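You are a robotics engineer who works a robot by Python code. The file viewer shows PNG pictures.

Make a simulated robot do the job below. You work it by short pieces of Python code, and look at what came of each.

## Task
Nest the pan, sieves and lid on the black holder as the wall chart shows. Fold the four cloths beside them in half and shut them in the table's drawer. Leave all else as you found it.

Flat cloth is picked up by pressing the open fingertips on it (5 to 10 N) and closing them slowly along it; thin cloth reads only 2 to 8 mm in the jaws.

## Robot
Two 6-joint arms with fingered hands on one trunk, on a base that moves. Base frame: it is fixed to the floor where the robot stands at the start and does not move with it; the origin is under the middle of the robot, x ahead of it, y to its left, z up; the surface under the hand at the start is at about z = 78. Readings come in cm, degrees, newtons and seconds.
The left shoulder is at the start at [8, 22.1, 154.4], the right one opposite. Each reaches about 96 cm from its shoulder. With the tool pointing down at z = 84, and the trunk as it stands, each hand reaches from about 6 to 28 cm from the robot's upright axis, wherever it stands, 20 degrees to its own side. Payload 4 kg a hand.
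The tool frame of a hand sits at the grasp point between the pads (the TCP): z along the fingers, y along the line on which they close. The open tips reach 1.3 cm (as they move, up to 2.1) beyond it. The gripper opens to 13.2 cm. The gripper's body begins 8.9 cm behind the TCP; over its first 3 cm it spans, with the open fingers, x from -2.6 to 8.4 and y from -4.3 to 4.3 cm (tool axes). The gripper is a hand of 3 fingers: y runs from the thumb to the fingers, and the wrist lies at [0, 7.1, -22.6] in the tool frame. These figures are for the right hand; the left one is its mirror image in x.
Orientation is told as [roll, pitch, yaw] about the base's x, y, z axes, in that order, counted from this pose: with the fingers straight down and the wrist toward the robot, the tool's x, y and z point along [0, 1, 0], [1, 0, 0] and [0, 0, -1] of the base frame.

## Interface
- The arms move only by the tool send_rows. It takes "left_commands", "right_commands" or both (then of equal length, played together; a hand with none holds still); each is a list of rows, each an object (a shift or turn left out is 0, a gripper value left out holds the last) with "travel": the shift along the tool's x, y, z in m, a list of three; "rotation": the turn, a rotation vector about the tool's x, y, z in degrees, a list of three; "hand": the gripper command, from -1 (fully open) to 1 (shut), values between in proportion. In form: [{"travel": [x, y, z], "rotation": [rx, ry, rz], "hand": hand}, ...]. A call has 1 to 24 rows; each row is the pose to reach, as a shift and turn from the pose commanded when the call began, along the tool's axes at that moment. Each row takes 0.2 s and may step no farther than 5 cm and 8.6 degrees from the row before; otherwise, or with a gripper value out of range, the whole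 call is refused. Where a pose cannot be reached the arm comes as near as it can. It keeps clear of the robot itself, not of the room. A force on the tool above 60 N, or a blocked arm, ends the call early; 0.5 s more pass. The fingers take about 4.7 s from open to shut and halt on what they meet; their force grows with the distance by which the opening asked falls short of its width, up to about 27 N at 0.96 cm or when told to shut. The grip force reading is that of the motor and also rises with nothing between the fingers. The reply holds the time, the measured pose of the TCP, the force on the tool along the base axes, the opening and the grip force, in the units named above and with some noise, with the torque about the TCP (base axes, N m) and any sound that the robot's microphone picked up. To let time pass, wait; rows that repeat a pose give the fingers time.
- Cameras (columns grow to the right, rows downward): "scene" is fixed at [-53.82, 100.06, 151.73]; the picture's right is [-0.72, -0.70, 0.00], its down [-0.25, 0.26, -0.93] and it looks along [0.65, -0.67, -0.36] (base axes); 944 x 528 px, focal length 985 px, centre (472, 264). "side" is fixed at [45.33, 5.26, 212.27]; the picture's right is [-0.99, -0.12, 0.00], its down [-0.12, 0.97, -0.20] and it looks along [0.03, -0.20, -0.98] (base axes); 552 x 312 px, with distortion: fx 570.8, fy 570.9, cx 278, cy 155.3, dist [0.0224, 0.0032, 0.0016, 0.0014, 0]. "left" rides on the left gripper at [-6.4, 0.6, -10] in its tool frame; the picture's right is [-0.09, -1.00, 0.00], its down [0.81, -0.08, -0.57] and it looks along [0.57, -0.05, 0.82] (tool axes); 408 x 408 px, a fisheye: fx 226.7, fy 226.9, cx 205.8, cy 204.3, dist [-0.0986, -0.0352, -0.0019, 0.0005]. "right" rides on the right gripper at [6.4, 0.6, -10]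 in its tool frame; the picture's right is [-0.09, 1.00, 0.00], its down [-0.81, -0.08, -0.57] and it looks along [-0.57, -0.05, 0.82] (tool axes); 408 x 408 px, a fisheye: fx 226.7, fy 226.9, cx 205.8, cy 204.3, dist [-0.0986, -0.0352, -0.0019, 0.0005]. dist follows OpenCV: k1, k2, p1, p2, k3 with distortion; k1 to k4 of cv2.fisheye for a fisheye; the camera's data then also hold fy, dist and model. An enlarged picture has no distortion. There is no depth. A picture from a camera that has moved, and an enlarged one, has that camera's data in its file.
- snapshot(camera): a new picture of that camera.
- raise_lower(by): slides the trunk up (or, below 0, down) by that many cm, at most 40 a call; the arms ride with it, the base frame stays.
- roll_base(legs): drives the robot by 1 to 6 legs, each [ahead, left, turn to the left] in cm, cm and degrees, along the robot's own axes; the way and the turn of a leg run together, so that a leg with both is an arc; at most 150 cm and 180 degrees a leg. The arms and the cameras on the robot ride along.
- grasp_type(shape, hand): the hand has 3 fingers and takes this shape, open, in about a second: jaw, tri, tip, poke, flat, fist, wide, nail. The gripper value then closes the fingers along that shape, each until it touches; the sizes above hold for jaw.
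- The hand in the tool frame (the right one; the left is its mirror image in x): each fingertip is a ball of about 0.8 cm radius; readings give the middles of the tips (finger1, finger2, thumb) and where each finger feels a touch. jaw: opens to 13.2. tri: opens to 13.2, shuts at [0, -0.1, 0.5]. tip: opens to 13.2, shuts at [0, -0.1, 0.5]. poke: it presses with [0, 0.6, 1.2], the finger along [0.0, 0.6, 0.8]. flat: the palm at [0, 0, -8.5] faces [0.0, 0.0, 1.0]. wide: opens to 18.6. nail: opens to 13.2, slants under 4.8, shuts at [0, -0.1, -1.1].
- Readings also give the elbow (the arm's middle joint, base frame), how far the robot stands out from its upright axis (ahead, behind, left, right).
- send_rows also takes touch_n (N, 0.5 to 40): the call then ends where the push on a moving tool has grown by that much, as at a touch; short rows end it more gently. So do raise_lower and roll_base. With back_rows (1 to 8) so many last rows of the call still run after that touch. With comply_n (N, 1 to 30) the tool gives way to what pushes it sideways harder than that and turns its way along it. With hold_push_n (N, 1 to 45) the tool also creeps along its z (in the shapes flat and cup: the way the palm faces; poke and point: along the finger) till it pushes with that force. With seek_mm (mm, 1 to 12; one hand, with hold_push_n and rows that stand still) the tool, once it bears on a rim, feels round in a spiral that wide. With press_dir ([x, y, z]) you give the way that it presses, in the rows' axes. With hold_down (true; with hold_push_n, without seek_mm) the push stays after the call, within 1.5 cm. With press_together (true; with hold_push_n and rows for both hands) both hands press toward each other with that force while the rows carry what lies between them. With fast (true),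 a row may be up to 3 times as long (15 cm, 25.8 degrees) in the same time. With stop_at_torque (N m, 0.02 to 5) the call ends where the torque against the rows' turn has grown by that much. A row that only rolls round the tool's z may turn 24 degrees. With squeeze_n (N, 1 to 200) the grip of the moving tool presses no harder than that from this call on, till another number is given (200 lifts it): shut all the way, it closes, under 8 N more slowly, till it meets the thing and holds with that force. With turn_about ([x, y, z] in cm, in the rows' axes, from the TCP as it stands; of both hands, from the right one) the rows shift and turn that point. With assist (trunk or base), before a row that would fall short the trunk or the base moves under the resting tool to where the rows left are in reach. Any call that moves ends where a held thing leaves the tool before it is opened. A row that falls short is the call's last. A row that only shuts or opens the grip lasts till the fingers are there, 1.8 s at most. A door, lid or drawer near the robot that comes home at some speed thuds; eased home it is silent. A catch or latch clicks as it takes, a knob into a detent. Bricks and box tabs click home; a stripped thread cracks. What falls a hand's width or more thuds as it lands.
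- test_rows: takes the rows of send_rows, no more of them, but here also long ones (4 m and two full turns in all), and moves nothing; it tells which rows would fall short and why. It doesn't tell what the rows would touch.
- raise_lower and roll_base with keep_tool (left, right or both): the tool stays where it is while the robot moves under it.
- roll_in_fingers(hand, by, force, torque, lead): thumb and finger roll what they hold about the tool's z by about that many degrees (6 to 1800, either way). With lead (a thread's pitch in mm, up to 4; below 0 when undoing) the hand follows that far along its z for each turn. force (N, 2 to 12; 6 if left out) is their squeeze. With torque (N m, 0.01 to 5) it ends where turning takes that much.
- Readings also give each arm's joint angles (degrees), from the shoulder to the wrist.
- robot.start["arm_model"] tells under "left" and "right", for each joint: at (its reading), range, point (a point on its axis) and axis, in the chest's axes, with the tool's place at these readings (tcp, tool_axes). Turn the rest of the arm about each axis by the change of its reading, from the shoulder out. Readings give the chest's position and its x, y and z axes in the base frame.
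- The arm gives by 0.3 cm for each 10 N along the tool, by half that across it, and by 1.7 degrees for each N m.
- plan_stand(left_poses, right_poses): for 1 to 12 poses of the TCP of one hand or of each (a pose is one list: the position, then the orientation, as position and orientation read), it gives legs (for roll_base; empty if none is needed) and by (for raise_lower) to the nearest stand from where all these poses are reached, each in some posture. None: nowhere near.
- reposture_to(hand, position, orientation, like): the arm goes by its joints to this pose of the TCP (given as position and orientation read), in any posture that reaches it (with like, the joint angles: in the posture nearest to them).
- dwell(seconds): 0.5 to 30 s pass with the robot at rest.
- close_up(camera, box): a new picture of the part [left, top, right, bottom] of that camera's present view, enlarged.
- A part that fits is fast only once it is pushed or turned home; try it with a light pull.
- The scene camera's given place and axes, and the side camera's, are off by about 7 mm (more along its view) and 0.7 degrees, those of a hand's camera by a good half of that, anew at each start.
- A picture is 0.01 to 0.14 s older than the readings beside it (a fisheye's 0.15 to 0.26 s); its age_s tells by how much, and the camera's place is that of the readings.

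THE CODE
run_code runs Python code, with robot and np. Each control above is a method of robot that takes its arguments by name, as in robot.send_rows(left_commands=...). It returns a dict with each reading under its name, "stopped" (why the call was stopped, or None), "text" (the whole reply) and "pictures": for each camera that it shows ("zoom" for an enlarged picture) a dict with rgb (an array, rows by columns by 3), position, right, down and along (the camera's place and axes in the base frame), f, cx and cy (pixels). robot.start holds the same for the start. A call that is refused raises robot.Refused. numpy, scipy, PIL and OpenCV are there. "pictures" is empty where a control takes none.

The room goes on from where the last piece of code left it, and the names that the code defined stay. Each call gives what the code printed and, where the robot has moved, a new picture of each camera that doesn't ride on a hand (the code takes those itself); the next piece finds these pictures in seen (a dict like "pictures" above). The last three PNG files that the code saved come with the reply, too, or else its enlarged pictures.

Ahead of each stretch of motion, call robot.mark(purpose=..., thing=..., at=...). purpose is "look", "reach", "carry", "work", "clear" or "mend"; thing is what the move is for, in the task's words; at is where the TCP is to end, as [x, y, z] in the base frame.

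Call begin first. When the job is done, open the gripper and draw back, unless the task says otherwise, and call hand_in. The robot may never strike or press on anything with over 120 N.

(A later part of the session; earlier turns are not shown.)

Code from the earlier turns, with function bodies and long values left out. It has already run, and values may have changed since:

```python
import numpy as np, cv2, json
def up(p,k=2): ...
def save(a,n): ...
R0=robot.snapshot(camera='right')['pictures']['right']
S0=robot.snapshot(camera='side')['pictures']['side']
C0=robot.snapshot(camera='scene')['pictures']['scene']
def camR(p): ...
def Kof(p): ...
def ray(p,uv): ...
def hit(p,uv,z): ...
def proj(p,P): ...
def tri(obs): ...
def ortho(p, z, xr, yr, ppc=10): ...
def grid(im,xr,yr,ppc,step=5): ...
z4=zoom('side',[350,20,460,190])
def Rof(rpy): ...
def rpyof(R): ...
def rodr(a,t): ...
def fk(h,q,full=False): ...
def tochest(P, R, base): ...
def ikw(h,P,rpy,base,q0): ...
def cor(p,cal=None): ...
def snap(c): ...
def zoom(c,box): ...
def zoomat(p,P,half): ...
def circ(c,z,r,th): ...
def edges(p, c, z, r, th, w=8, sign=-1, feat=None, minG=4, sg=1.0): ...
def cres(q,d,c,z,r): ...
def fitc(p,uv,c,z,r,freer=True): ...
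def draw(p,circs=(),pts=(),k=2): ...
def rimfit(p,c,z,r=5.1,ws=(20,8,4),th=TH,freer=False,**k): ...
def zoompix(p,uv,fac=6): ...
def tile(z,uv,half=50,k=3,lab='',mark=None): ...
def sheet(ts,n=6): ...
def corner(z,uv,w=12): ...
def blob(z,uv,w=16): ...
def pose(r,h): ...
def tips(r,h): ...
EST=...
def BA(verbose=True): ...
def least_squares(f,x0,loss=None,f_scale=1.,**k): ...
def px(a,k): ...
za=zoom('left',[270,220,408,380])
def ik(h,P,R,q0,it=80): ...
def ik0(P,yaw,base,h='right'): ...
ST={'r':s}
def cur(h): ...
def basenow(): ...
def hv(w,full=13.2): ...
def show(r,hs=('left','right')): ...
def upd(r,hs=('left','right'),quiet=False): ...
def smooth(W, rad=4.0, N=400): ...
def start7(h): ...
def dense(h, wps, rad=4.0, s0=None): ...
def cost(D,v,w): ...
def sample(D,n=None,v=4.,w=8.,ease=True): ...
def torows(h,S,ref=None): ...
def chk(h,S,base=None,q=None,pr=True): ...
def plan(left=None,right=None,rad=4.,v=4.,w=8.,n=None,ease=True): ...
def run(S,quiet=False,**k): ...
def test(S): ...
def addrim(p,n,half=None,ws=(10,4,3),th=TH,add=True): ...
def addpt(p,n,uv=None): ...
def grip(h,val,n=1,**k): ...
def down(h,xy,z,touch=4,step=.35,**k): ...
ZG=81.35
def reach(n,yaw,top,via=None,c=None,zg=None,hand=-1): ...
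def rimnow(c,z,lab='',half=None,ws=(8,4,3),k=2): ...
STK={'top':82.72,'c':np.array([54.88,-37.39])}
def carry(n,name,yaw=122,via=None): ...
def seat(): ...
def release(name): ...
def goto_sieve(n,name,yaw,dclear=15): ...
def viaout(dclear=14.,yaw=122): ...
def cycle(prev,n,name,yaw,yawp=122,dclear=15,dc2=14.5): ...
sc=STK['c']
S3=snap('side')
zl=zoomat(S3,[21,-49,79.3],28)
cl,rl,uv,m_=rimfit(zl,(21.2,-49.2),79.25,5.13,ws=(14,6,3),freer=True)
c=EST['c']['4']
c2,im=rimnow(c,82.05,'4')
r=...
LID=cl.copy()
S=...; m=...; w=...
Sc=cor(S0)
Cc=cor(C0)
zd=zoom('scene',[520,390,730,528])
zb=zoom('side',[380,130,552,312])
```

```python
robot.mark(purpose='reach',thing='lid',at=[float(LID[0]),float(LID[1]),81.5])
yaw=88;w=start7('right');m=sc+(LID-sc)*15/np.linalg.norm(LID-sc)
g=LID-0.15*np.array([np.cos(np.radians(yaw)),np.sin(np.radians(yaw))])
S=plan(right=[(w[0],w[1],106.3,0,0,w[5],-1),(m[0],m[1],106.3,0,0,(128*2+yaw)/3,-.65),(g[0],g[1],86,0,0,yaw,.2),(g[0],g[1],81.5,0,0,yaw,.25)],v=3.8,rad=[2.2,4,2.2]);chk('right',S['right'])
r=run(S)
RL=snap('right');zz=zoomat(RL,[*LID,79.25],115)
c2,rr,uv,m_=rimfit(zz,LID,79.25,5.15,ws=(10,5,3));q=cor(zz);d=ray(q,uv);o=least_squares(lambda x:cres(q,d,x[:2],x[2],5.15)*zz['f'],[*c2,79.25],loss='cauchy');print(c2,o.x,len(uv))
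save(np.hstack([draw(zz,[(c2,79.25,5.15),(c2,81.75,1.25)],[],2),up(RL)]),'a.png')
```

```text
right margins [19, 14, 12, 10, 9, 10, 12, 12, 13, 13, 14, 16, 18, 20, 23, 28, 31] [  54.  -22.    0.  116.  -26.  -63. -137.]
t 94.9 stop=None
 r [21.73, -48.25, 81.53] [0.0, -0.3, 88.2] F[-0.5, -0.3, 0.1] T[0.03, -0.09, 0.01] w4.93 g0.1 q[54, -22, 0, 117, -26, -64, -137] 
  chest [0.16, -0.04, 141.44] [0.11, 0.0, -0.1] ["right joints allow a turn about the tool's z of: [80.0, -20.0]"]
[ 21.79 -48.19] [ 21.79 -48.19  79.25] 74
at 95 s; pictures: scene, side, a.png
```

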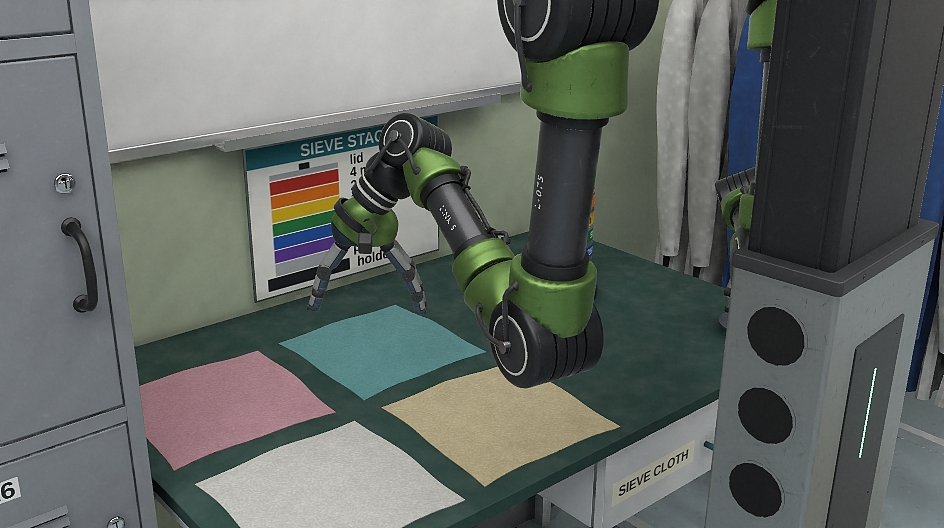

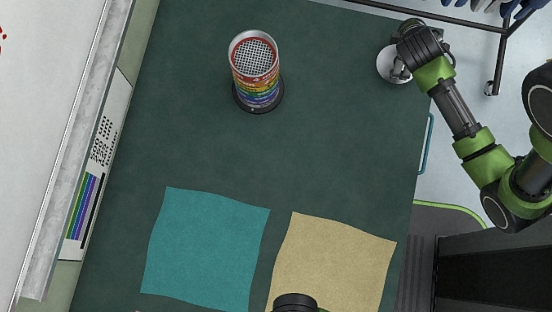

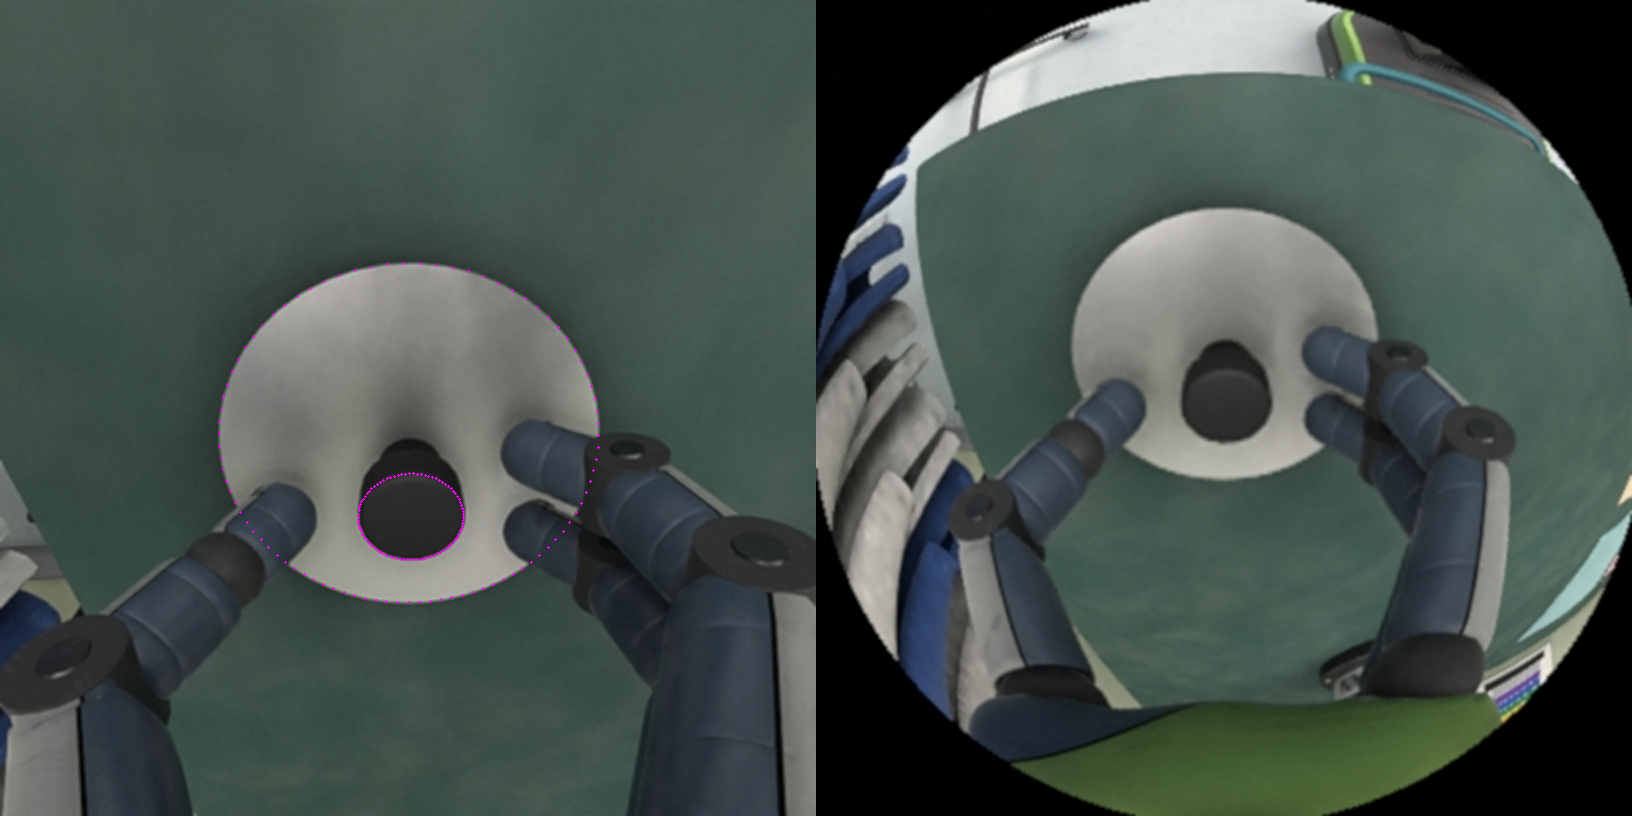

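```python
S4=snap('side');zH1=zoom('side',[385,105,465,185]);zH2=zoom('right',[245,10,375,100])
zz=zoomat(S4,[*STK['c'],101.95],32);cs,_,uv,m=rimfit(zz,STK['c'],101.95,5.13,ws=(10,4,3));print('top by side cam',cs,m,len(uv))
save(np.hstack([up(zH1,2)[:,200:900],cv2.resize(up(zH2,2),(630,630))[:up(zH1,2).shape[0]]]) if up(zH1,2).shape[0]<=630 else up(zH1,2),'b.png')
r=grip('right',1,squeeze_n=12)
top=STK['top'];c=STK['c'];w=start7('right');dz=w[2]-78.0;STK['dz']=dz
robot.mark(purpose='carry',thing='lid',at=[float(c[0]),float(c[1]),float(top+dz-.85)])
zc=top+dz+2.4
wps=viaout(14,128)(w,zc)+[(c[0],c[1],zc,0,0,128,1),(c[0],c[1],top+dz+.9,0,0,128,1)]
S=plan(right=wps,v=3.4,rad=[3,3,1.5]);chk('right',S['right'])
if 1<r['right_width']<3:
    r=run(S);P,R=cur('right')
    p=snap('right');zz=zoomat(p,P,115)
    c2,rr,uv,m_=rimfit(zz,P[:2],P[2]-dz+1.25,5.15,ws=(10,5,3));q=cor(zz);d=ray(q,uv)
    o=least_squares(lambda x:cres(q,d,x[:2],x[2],5.15)*zz['f'],[*c2,P[2]-dz+1.25],loss='cauchy');print(c2-P[:2],o.x-P,len(uv),m_)
    save(draw(zz,[(c2,P[2]-dz+1.25,5.15),(STK['c'],top,5.13)],[],2),'a.png')
```

```text
top by side cam [ 55.27 -37.4 ] 0.24292349057079574 90
t 96.8 stop=None
 r [21.72, -48.28, 81.51] [-0.1, -0.3, 88.2] F[-0.1, -1.0, 0.1] T[0.1, -0.09, 0.01] w1.89 g8.4 q[54, -22, 0, 117, -26, -63, -137] 
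  chest [0.16, -0.06, 141.44] [0.11, 0.0, -0.1] ['left_mean force: [-0.14, -0.47, -0.04]', 'right_mean force: [-0.42, -0.49, 0.22]', 'right_touch: [[0.76, 1.12, 0.54], [-0.77, 1.26, 0.52], [0.06, -0.99, 0.42]]', "right joints allow a turn about the tool's z of: [80.0, -20.0]"]
  tips [[1.2, 1.86, 0.51], [-1.21, 1.71, 0.51], [-0.04, -1.65, 0.35]]
right margins [28, 23, 19, 17, 15, 14, 13, 12, 11, 8, 6, 7, 9, 11, 13, 15] [  13.   21.    0.  113.  -24. -100. -152.]
t 100.5 stop=None
 r [55.33, -37.27, 106.19] [0.2, 0.1, 127.9] F[-0.6, -0.5, -0.2] T[0.09, -0.09, 0.01] w1.82 g12.0 q[12, 20, 0, 114, -25, -100, -152] 
  chest [0.29, -0.08, 141.44] [0.11, 0.0, -0.1] ['right_touch: [[0.87, 1.14, 0.46], [-0.79, 1.21, 0.47], [-0.01, -0.97, 0.45]]', "right joints allow a turn about the tool's z of: [30.0, -20.0]"]
[-0.06  0.07] [-0.08  0.06 -2.18] 65 0.4785616101076768
at 101 s; pictures: scene, side, b.png, a.png
```

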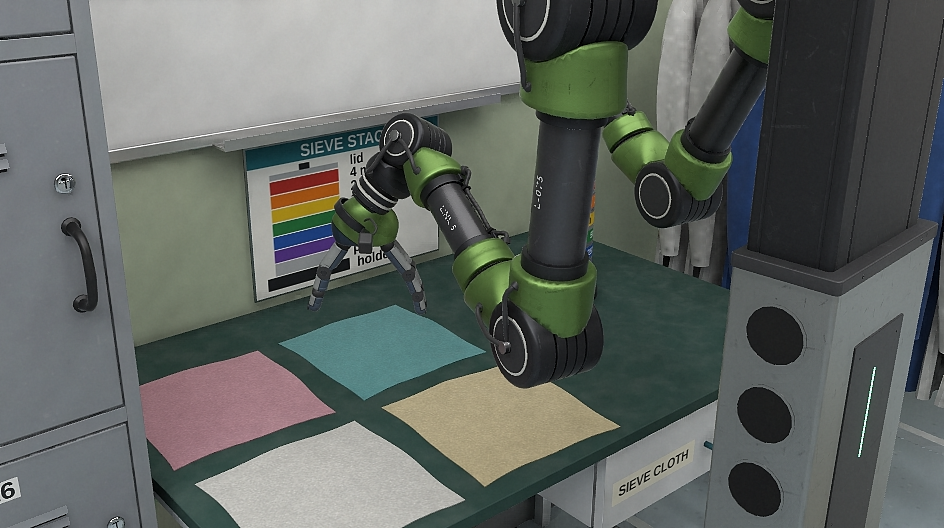

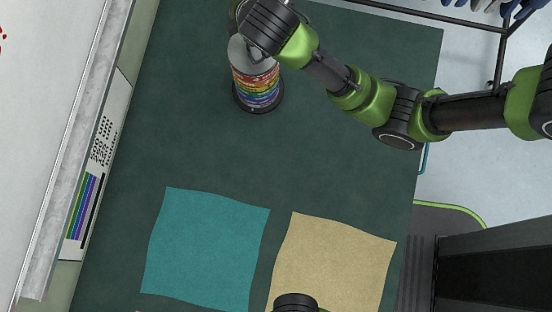

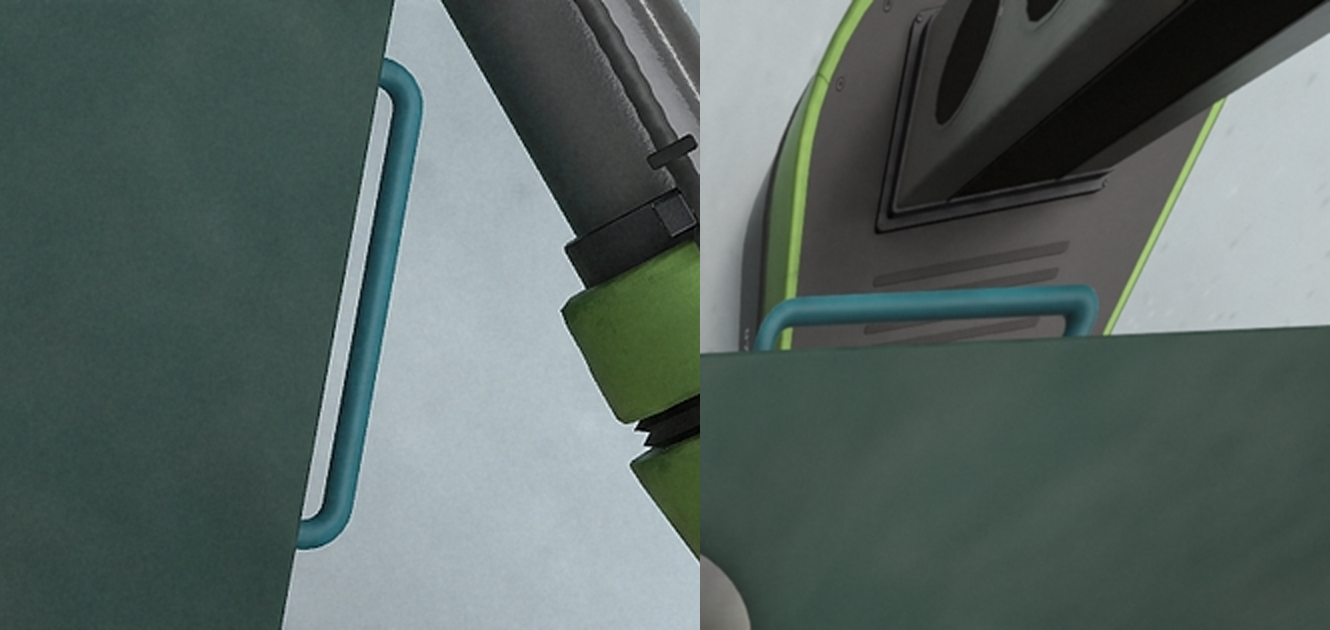

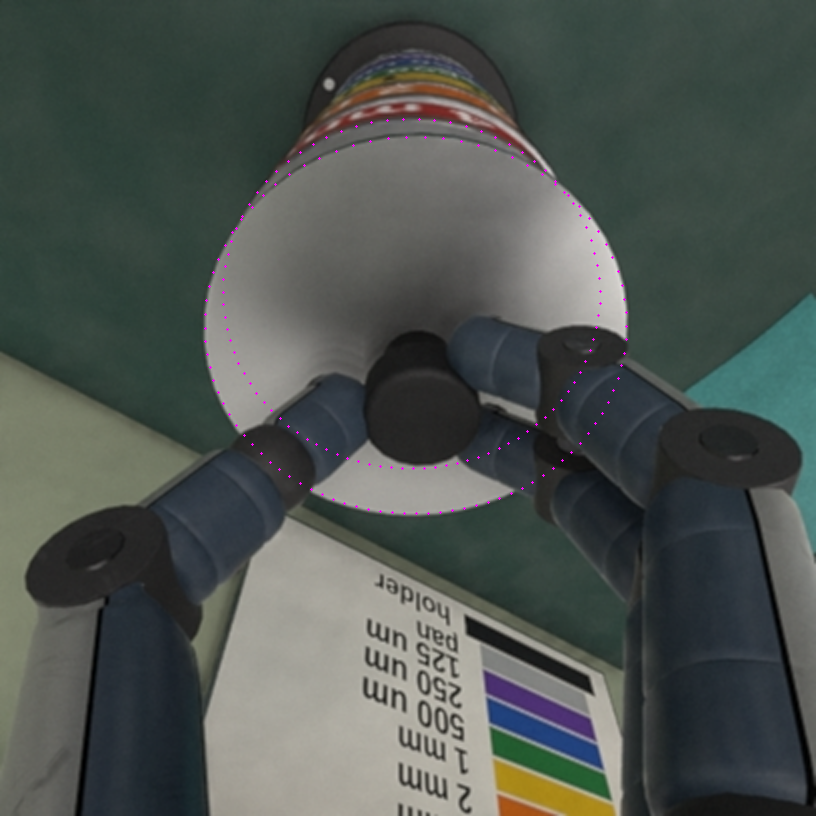

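```python
STK['c']=np.array([55.25,-37.35]);STK['off']=c2-P[:2]
d=seat()
P,R=cur('right');p=snap('right');zz=zoomat(p,P,115)
c3,rr,uv,m_=rimfit(zz,STK['c'],STK['top']+.42,5.15,ws=(10,5,3));q=cor(zz);dd=ray(q,uv)
o=least_squares(lambda x:cres(q,dd,x[:2],x[2],5.15)*zz['f'],[*c3,STK['top']+.42],loss='cauchy');print(c3,o.x,len(uv),m_)
save(draw(zz,[(c3,STK['top']+.42,5.15)],[],2),'a.png')
```

```text
t 102.6 stop=stopped in row 7 (right hand): the force on the tool changed by as much as was asked; the commanded pose now lies on the row's line, as far along as the tool got
 r [55.37, -37.42, 104.57] [0.2, 0.1, 127.9] F[-1.6, 0.1, 0.8] T[-0.05, -0.21, 0.01] w1.92 g12.0 q[13, 19, 0, 113, -24, -98, -152] 
  chest [0.3, -0.07, 141.43] [0.11, 0.0, -0.1] ['right_touch: [[0.77, 1.17, 0.55], [-0.79, 1.15, 0.48], [-0.01, -1.02, 0.4]]', "right joints allow a turn about the tool's z of: [40.0, -20.0]", "stopped in row 7 (right hand): the force on the tool changed by as much as was asked; the commanded pose now lies on the row's line, as far along as the tool got"]
sunk below rim by 0.86
[ 55.27 -37.34] [ 55.26 -37.34 102.4 ] 68 0.43026025225427234
at 103 s; pictures: scene, side, a.png
```

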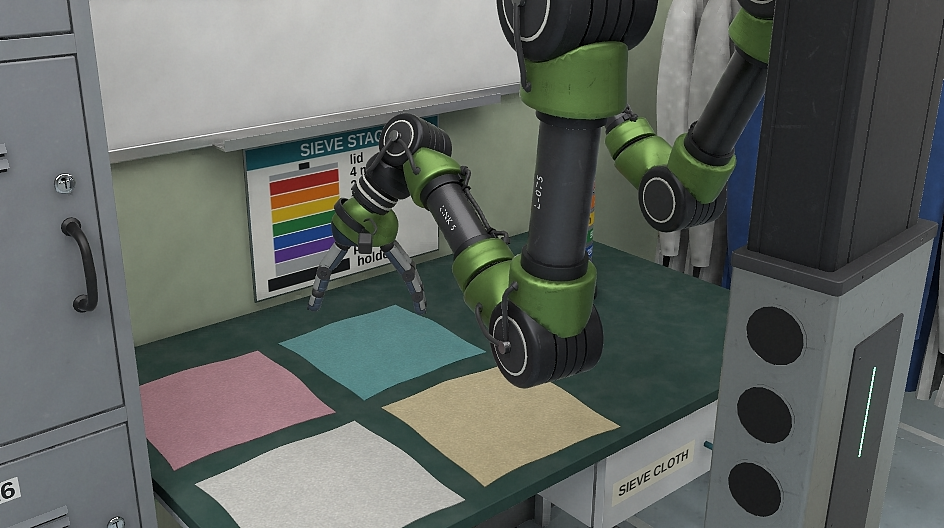

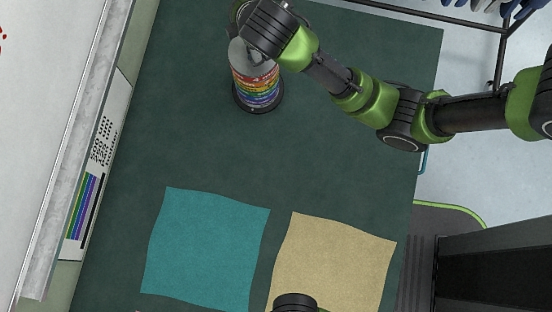

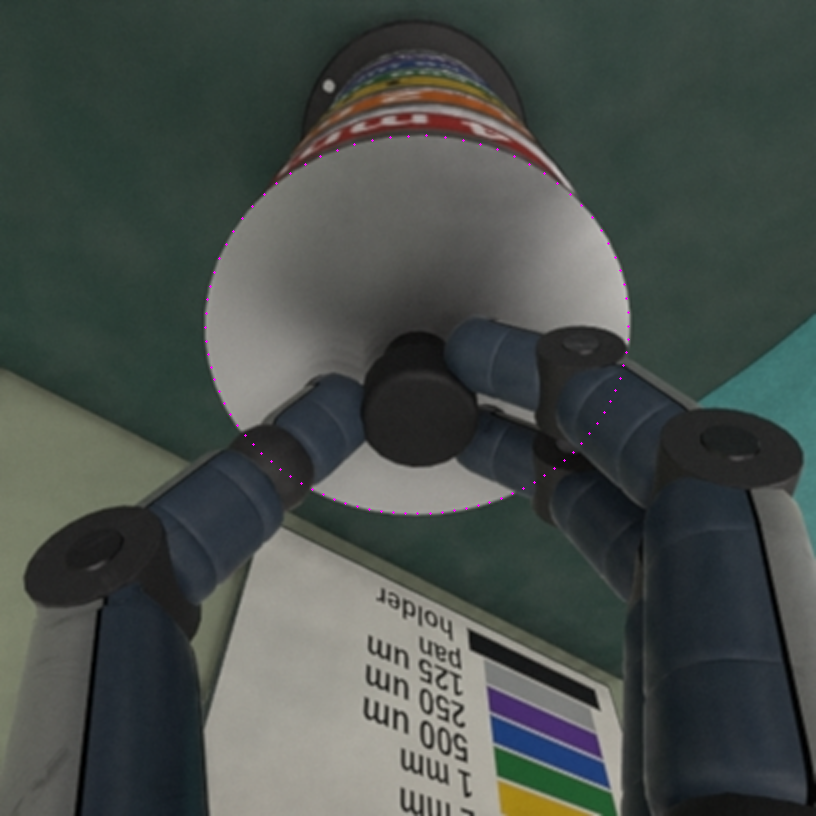

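```python
a=cor(zH1);b=cor(zH2);k=630/408
hr=tri([(a,px((410+200,76),2)),(b,px((770-700,312),k))]);hl=tri([(a,px((335+200,537),2)),(b,px((1089-700,298),k))]);print(hr,hl)
T0=np.array([10.87,-59.35]);TA=np.radians(-4.95)
U=np.array([np.cos(TA),np.sin(TA)]);V=np.array([-np.sin(TA),np.cos(TA)])
def uvof(P): P=np.atleast_2d(P);return np.c_[(P[:,:2]-T0)@U,(P[:,:2]-T0)@V,P[:,2:]] 
def xy(u,v): return T0+u*U+v*V
print('handle uvz',uvof(np.array([hr[0],hl[0]])))
def hitplane(p,uv,n,d0):
    d=ray(p,uv);o=p['position'];n=np.array(n,float);return o+d*((d0-o@n)/(d@n))[:,None]
zdc=cor(zd);U3=np.r_[U,0];V3=np.r_[V,0]
vh=uvof(hl[0])[0,1]
post=hitplane(zdc,px([(1556,408)],2),V3,T0@V+vh);print('post root',uvof(post))
uf=uvof(post)[0,0]
print('front pts',uvof(hitplane(zdc,px([(803,518),(850,1052),(1595,612)],2),U3,T0@U+uf)))
vl=uvof(hitplane(zdc,px([(803,518)],2),U3,T0@U+uf))[0,1]
print('side pts',uvof(hitplane(zdc,px([(735,553),(275,791),(682,1052)],2),V3,T0@V+vl)))
print('table lower edge',uvof(hitplane(zdc,px([(803,518)],2),U3,T0@U)))
print('stack',uvof(np.r_[STK['c'],0]))
P_=EST['p'];P_['pink_fl']=P_['pink_fr']+P_['pink_nl']-P_['pink_nr'];P_['white_nl']=P_['white_nr']+P_['white_fl']-P_['white_fr']
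for n in('tan','teal','white','pink'):
    print(n,[uvof(P_[n+'_'+k])[0].round(1).tolist() for k in('nr','fr','fl','nl')])
print('table left',uvof(np.array([[53.09,49.34],[40.2,50.37]])),'base',uvof(np.array([0.11,0])))
q=cor(zb)
for z in (25,30,35): print(z,hit(q,px([(905,362),(1130,390),(1035,560),(1020,865)],3),z)[:,:2].round(1).tolist())
print(tri([(q,px((1020,543),3)),(b,px((878-700,232),k))]))
```

```text
(array([  9.41, -39.74,  68.36]), [0.04, 0.04]) (array([ 10.71, -23.96,  68.08]), [0.1, 0.1])
handle uvz [[-3.15 19.41 68.36]
 [-3.21 35.24 68.08]]
post root [[ 0.65 35.24 68.18]]
front pts [[ 0.65 59.18 75.4 ]
 [ 0.65 56.71 62.31]
 [ 0.65 32.97 62.23]]
side pts [[ 2.24 59.18 73.86]
 [14.04 59.18 62.35]
 [ 2.77 59.18 62.3 ]]
table lower edge [[ 0.   59.96 76.04]]
stack [[42.32 25.75  0.  ]]
tan [[2.1, 54.8], [27.3, 53.1], [28.8, 78.1], [3.5, 79.8]]
teal [[32.5, 53.7], [57.8, 53.7], [57.5, 78.7], [32.1, 78.8]]
white [[2.8, 83.7], [28.2, 83.3], [28.3, 108.3], [2.9, 108.7]]
pink [[32.0, 84.0], [57.4, 82.7], [58.3, 107.7], [32.9, 109.0]]
table left [[ 32.68 111.93]
 [ 19.75 111.84]] base [[-15.84  58.2 ]]
25 [[2.7, -23.5], [-11.7, -23.6], [-6.5, -12.1], [-7.0, 6.6]]
30 [[3.8, -22.7], [-10.1, -22.8], [-5.1, -11.7], [-5.6, 6.5]]
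35 [[5.0, -22.0], [-8.6, -22.1], [-3.7, -11.2], [-4.2, 6.5]]
(array([ -5.3 , -13.02,  25.47]), [0.04, 0.04])
at 103 s; pictures: none, as the robot has not moved
```

```python
q=cor(za)
print('cabinet foot',uvof(hit(q,px([(115,305),(430,328),(555,338),(405,110),(440,65)],2),0)).round())
def stand(u,v,hd,cz=141.4):
    p=xy(u,v);return (p[0]+.15,p[1],hd-4.95,cz)
def W(u,v,z,roll=0,pitch=0,yaw=0,hand=-1):
    p=xy(u,v);return (p[0],p[1],z,roll,pitch,yaw-4.95,hand)
for hd in (-35,-45,-60):
    S=np.array([W(-3.2-d,27.3,68.2,0,-45) for d in range(0,41,5)])
    chk('right',S,stand(-16,75,hd),np.array([15,0,0,80,0,-70,-60.]))
Lp=snap('left');save(up(Lp),'a.png')
zk=zoom('scene',[100,380,260,528]);save(up(zk,1.5),'b.png')
# locker side from left camera views
save(np.hstack([up(zoom('left',[290,130,408,330])),up(zoom('left',[120,290,330,400]))]),'c.png')
```

```text
cabinet foot [[-133.  367.    0.]
 [-375.  367.    0.]
 [-485.  369.    0.]
 [-155.  146.    0.]
 [-147.  123.    0.]]
right margins [46, 45, 44, 36, 26, 18, 11, 5, 0] [ 107.   10.    0.   58.    3.  -72. -143.]
right margins [46, 45, 44, 44, 42, 35, 28, 21, 15] [  92.    7.    0.   63.    3.  -73. -138.]
right margins [46, 46, 45, 44, 43, 42, 42, 42, 39] [  68.    5.    0.   65.    4.  -73. -129.]
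at 103 s; pictures: a.png, b.png, c.png
```

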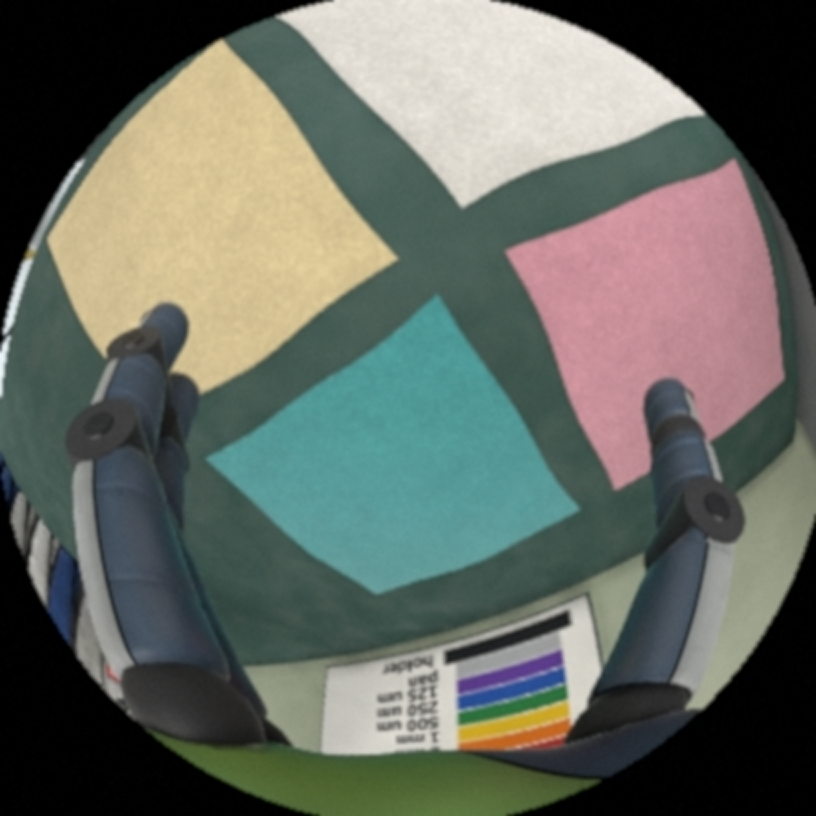

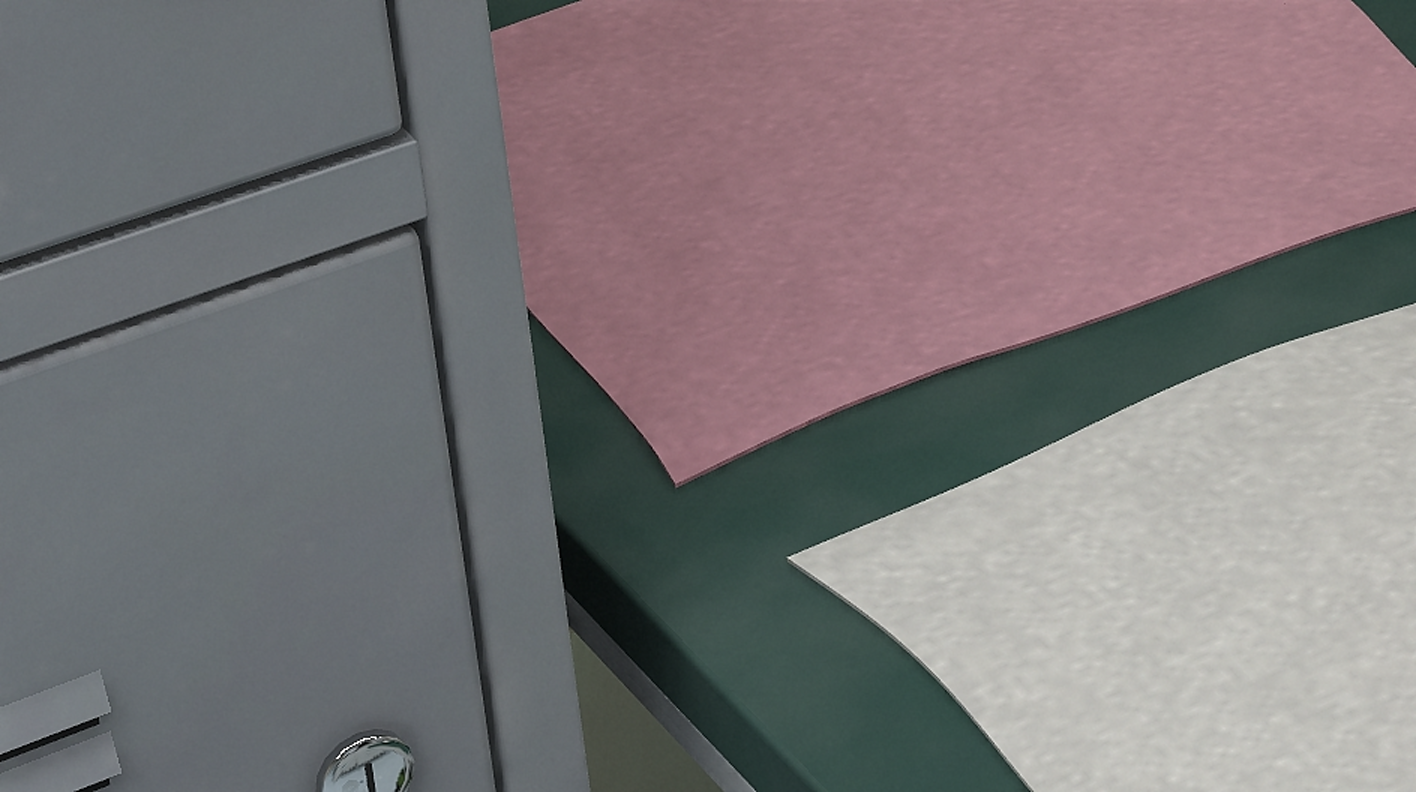

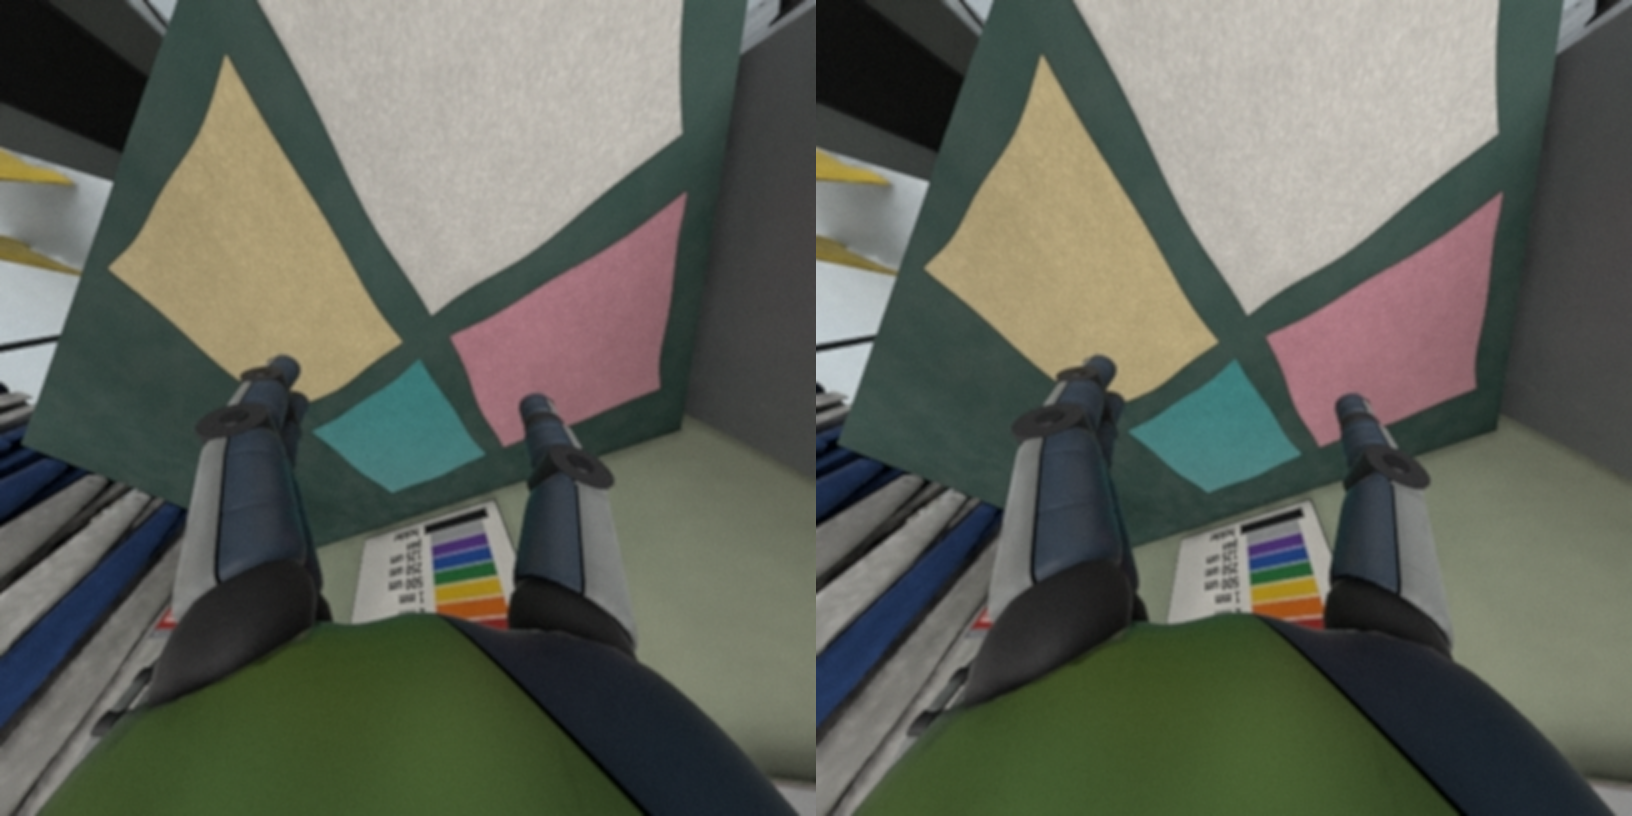

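```python
zq=zoom('left',[290,130,408,330]);q=cor(zq)
print('sign feet (left cam)',uvof(hit(q,px([(78,185),(80,273)],2),0)).round())
print('sign foot (right cam)',uvof(hit(cor(R0),px([(835-816,505)],2),0)).round(), 'side cam',uvof(hit(cor(z4),px([(1606,228)],3),0)).round())
print('rack',uvof(hit(cor(S4),[(492,92),(505,33)],5)).round())
print('table back-left',uvof(hit(q,px([(682,428)],2),78)))
uw=uvof(np.array([[89.13,8.91]]))[0,0];print('wall u',uw)
print('locker/wall corner',uvof(hitplane(q,px([(688,414),(810,482)],2),U3,T0@U+uw+.3)))
# front edge of locker: two vertical planes
Cc=cor(C0);d1=ray(Cc,px((310,1050),2))[0];d2=ray(q,px((760,47),2))[0]
t=np.linalg.solve(np.c_[d1[:2],-d2[:2]],(q['position']-Cc['position'])[:2]);print('locker front edge',uvof(Cc['position']+t[0]*d1))
print('white nl', uvof(hit(q,px([(682,133),(687,192),(660,387)],2),78.16)))
```

```text
sign feet (left cam) [[-72.  -3.   0.]
 [-65. -40.   0.]]
sign foot (right cam) [[-252. -116.    0.]] side cam [[-58. -35.   0.]]
rack [[-38. -15.   5.]
 [-39. -40.   5.]]
table back-left [[ 71.5  111.56  78.  ]]
wall u 72.07821233497133
locker/wall corner [[ 72.38 114.97  75.27]
 [ 72.38 114.16  89.79]]
locker front edge [[ 26.88 114.67  75.64]]
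white nl [[ 28.32 108.32  78.16]
 [ 33.06 109.03  78.16]
 [ 58.17 107.76  78.16]]
at 103 s; pictures: 208_zoom.png
```

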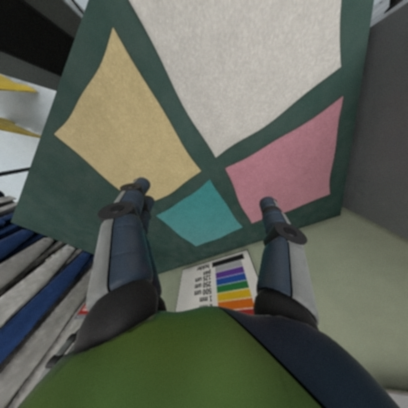

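```python
def leg(u,v,hd):
    x,y,h=ST['r']['robot x, y, heading'];D=xy(u,v)-np.array([x,y]);th=np.radians(hd-4.95-h)
    c,s_=np.cos(np.radians(h)),np.sin(np.radians(h));d=np.array([c*D[0]+s_*D[1],-s_*D[0]+c*D[1]])
    if abs(th)>1e-3: d=np.linalg.solve(np.array([[np.sin(th),-(1-np.cos(th))],[1-np.cos(th),np.sin(th)]])/th,d)
    return [float(d[0]),float(d[1]),float(np.degrees(th))]
def where():
    r=ST['r'];x,y,h=r['robot x, y, heading'];print('base uv',uvof(np.array([x,y]))[0],'hd %.1f'%(h+4.95),'| L',uvof(np.array(r['left_position']))[0],'R',uvof(np.array(r['right_position']))[0])
robot.mark(purpose='clear',thing='lid',at=[55.3,-37.4,108.5])
grip('right',hv(3.8))
robot.mark(purpose='reach',thing='drawer handle',at=[float(x) for x in (*xy(-3.2,27.3),68.2)])
w=start7('right');h=hv(3.4)
S=plan(right=[(w[0],w[1],108.3,0,0,w[5],hv(3.8)),(45,-33,108,0,-17,104,h),(40,-29,87,0,-45,50,h)],v=4,rad=[1.8,5]);chk('right',S['right'])
t=robot.test_rows(right_commands=torows('right',S['right']))['text'];print(t,leg(-16,75,-50))
if 'fall short' not in t:
    r=run(S)
    if not r['stopped']:
        upd(robot.roll_base(legs=[leg(-16,75,-50)]));where()
        Rp=snap('right');Lp=snap('left');save(np.hstack([up(Lp),up(Rp)]),'a.png')
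```

```text
t 104.0 stop=None
 r [55.32, -37.46, 104.57] [0.2, 0.1, 127.9] F[-1.0, 0.7, 0.0] T[-0.13, -0.16, -0.01] w3.87 g0.0 q[13, 19, 0, 113, -24, -98, -152] 
  chest [0.3, -0.06, 141.43] [0.11, 0.0, -0.1] ['left_mean force: [-0.06, -0.42, 0.09]', 'right_mean force: [-0.88, 0.6, 0.39]', "right joints allow a turn about the tool's z of: [40.0, -20.0]"]
  tips [[1.21, 2.62, 0.47], [-1.2, 2.75, 0.54], [-0.03, -2.82, 0.45]]
right margins [14, 7, 0, -6, -10, -12, -12, -10, -8, -5, 0, 5, 10, 13] [  32.  -13.    0.  116.    5. -102.  -81.]
right hand would fall short: row 4, 5, 6, 7, 8, 9, 10, 11, 12, 13 (row 4: joint 5 at its end (1 is at the shoulder); short by 2.7 cm and 7.0 degrees; another posture of the arm reaches the last pose; with assist the robot looks for a place from which the rows are in reach)
right fingertips at the last pose, as now bent (base frame): [[40.5, -26.4, 88.5], [42.4, -27.9, 88.6], [38.9, -30.2, 84.7]] [-6.85493971440843, 16.057687460908006, -54.85]
at 104 s; pictures: scene, side
```

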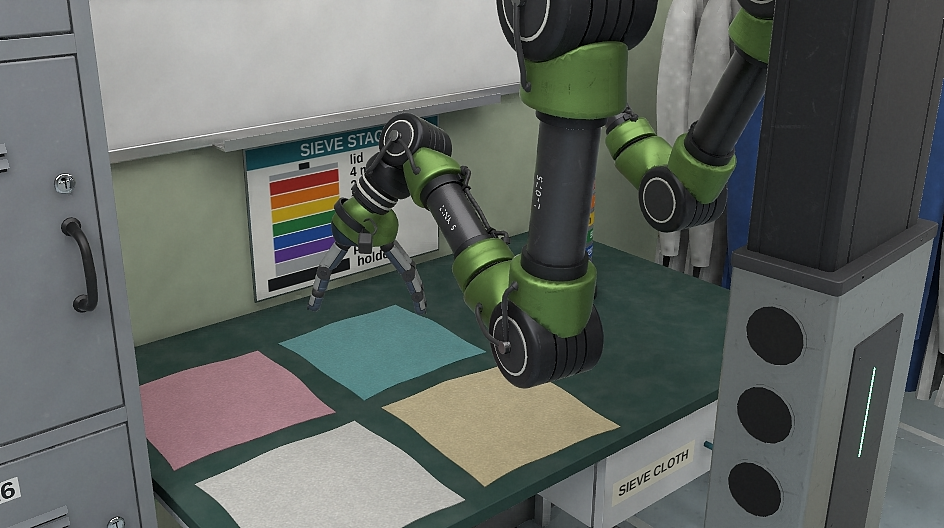

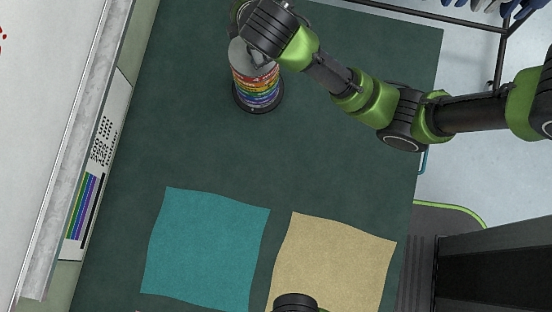

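```python
S=plan(right=[(w[0],w[1],107.8,0,0,w[5],hv(3.8)),(44,-32,107.3,0,3,128,h),(40,-29,93,0,-12,105,h),(39.5,-29,85,0,-45,50,h)],v=4,rad=[1.8,4,5]);chk('right',S['right'])
t=robot.test_rows(right_commands=torows('right',S['right']))['text'];print(t,leg(-16,75,-50))
if 'fall short' not in t:
    r=run(S)
    if not r['stopped']:
        upd(robot.roll_base(legs=[leg(-16,75,-50)]));where()
        Rp=snap('right');Lp=snap('left');save(np.hstack([up(Lp),up(Rp)]),'a.png')
```

```text
right margins [14, 11, 9, 8, 8, 8, 9, 8, 7, 7, 6, 6, 7, 9, 12, 15, 16] [ 32. -14.   0. 113.   5. -99. -81.]
every row is in reach
right fingertips at the last pose, as now bent (base frame): [[40.0, -26.4, 86.5], [41.9, -27.9, 86.6], [38.4, -30.2, 82.7]] [-6.85493971440843, 16.057687460908006, -54.85]
t 107.9 stop=None
 r [39.5, -28.86, 85.02] [0.0, -45.2, 50.2] F[-3.1, -0.3, 0.4] T[0.01, -0.39, -0.23] w3.52 g0.0 q[32, -14, 0, 114, 5, -98, -82] 
  chest [0.18, -0.04, 141.44] [0.11, 0.0, -0.1] ["right joints allow a turn about the tool's z of: [20.0, -50.0]"]
t 110.9 stop=None
 l [42.34, -10.58, 96.02] [0.0, -0.1, 169.9] F[-0.1, 0.4, -0.1] T[-0.06, 0.0, -0.01] w13.18 g0.1 q[-15, -1, 0, 123, -34, -98, -132]
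 r [0.15, -32.22, 85.0] [0.0, -45.2, -4.8] F[-1.7, 3.3, 0.4] T[-0.44, -0.17, -0.32] w3.52 g0.0 q[32, -14, 0, 114, 5, -98, -81] 
  chest [1.24, 16.49, 141.43] [1.1, 16.57, -55.1] []
base uv [-16.28  74.79] hd -50.1 | L [27.14 51.3  96.02] R [-13.02  26.1   85.  ]
at 111 s; pictures: scene, side, a.png
```

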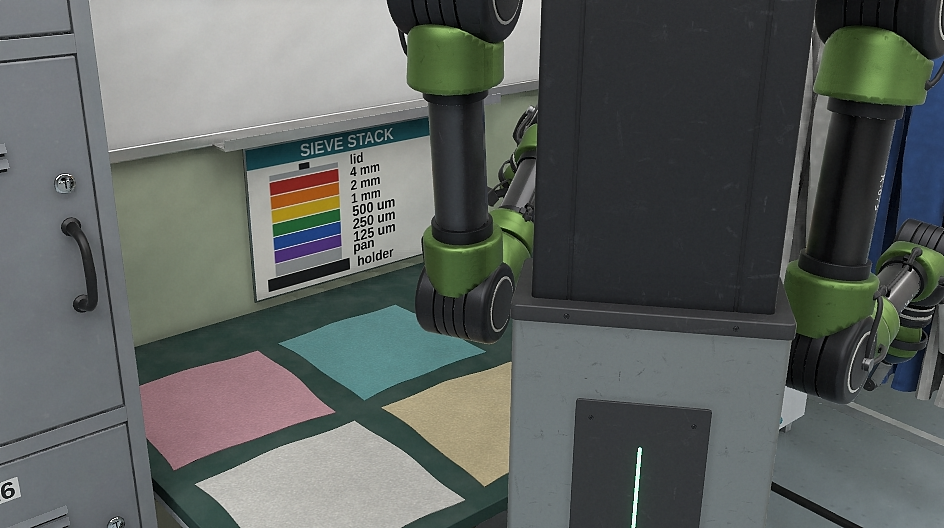

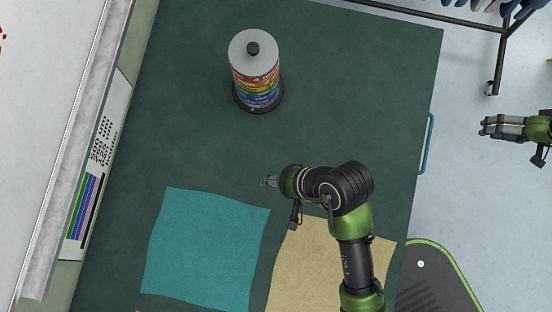

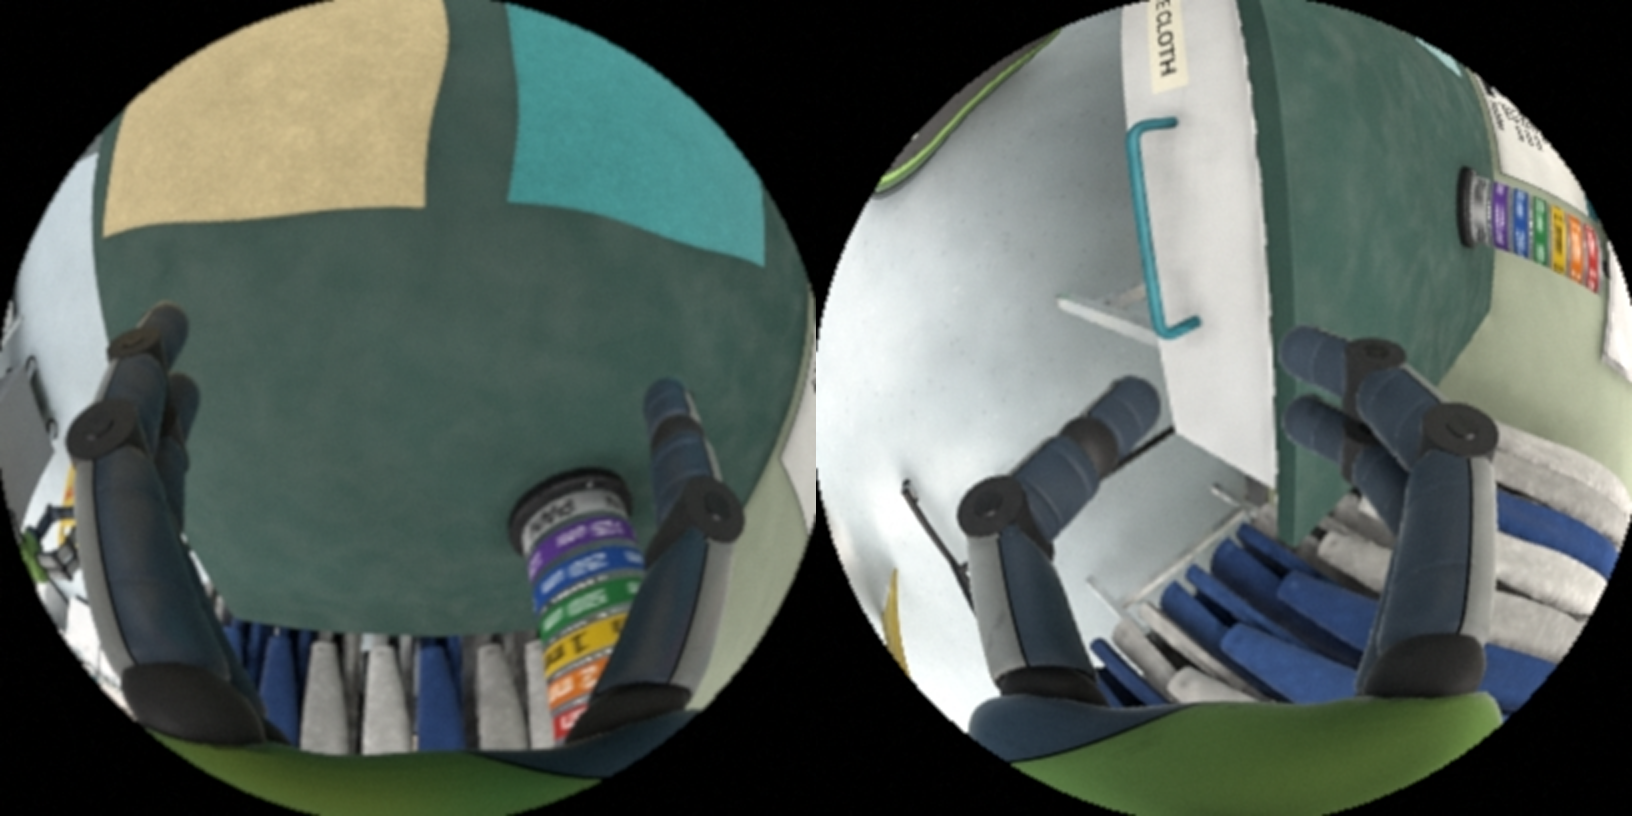

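```python
zs=zoom('right',[312,70,408,160]);zh=zoom('right',[130,40,250,180])
q=cor(Rp)
print('drawer right end',uvof(hitplane(q,px([(1176-816,432),(1275-816,487)],2),U3,T0@U+.65)))
print('posts',uvof(hitplane(q,px([(1175-816,122),(1198-816,321)],2),U3,T0@U+.65)))
pts_=[(*xy(-3.2,v),68.2) for v in np.linspace(19.4,35.2,8)]+[(*xy(.65,v),68.2) for v in(19.4,35.2)]
save(np.hstack([np.rot90(up(zs,2)),draw(zh,[],proj(cor(zh),pts_),2)]),'a.png')
ts=[]
for n in('tan_nr','tan_fr','teal_nr','teal_fr'):
    u0=proj(cor(Lp),[*EST['p'][n],78.16])[0];z,u=zoompix(Lp,u0);u2=corner(z,corner(z,u,20),10);print(n,hit(cor(z),u2,78.16)[0,:2]-EST['p'][n])
```

```text
drawer right end [[ 0.65  5.45 61.87]
 [ 0.65  5.7  74.96]]
posts [[ 0.65 35.44 68.24]
 [ 0.65 19.26 67.94]]
tan_nr [-1.51  0.73]
tan_fr [-0.01  0.03]
teal_nr [-0.04  0.02]
teal_fr [-0.01  0.07]
at 111 s; pictures: a.png
```

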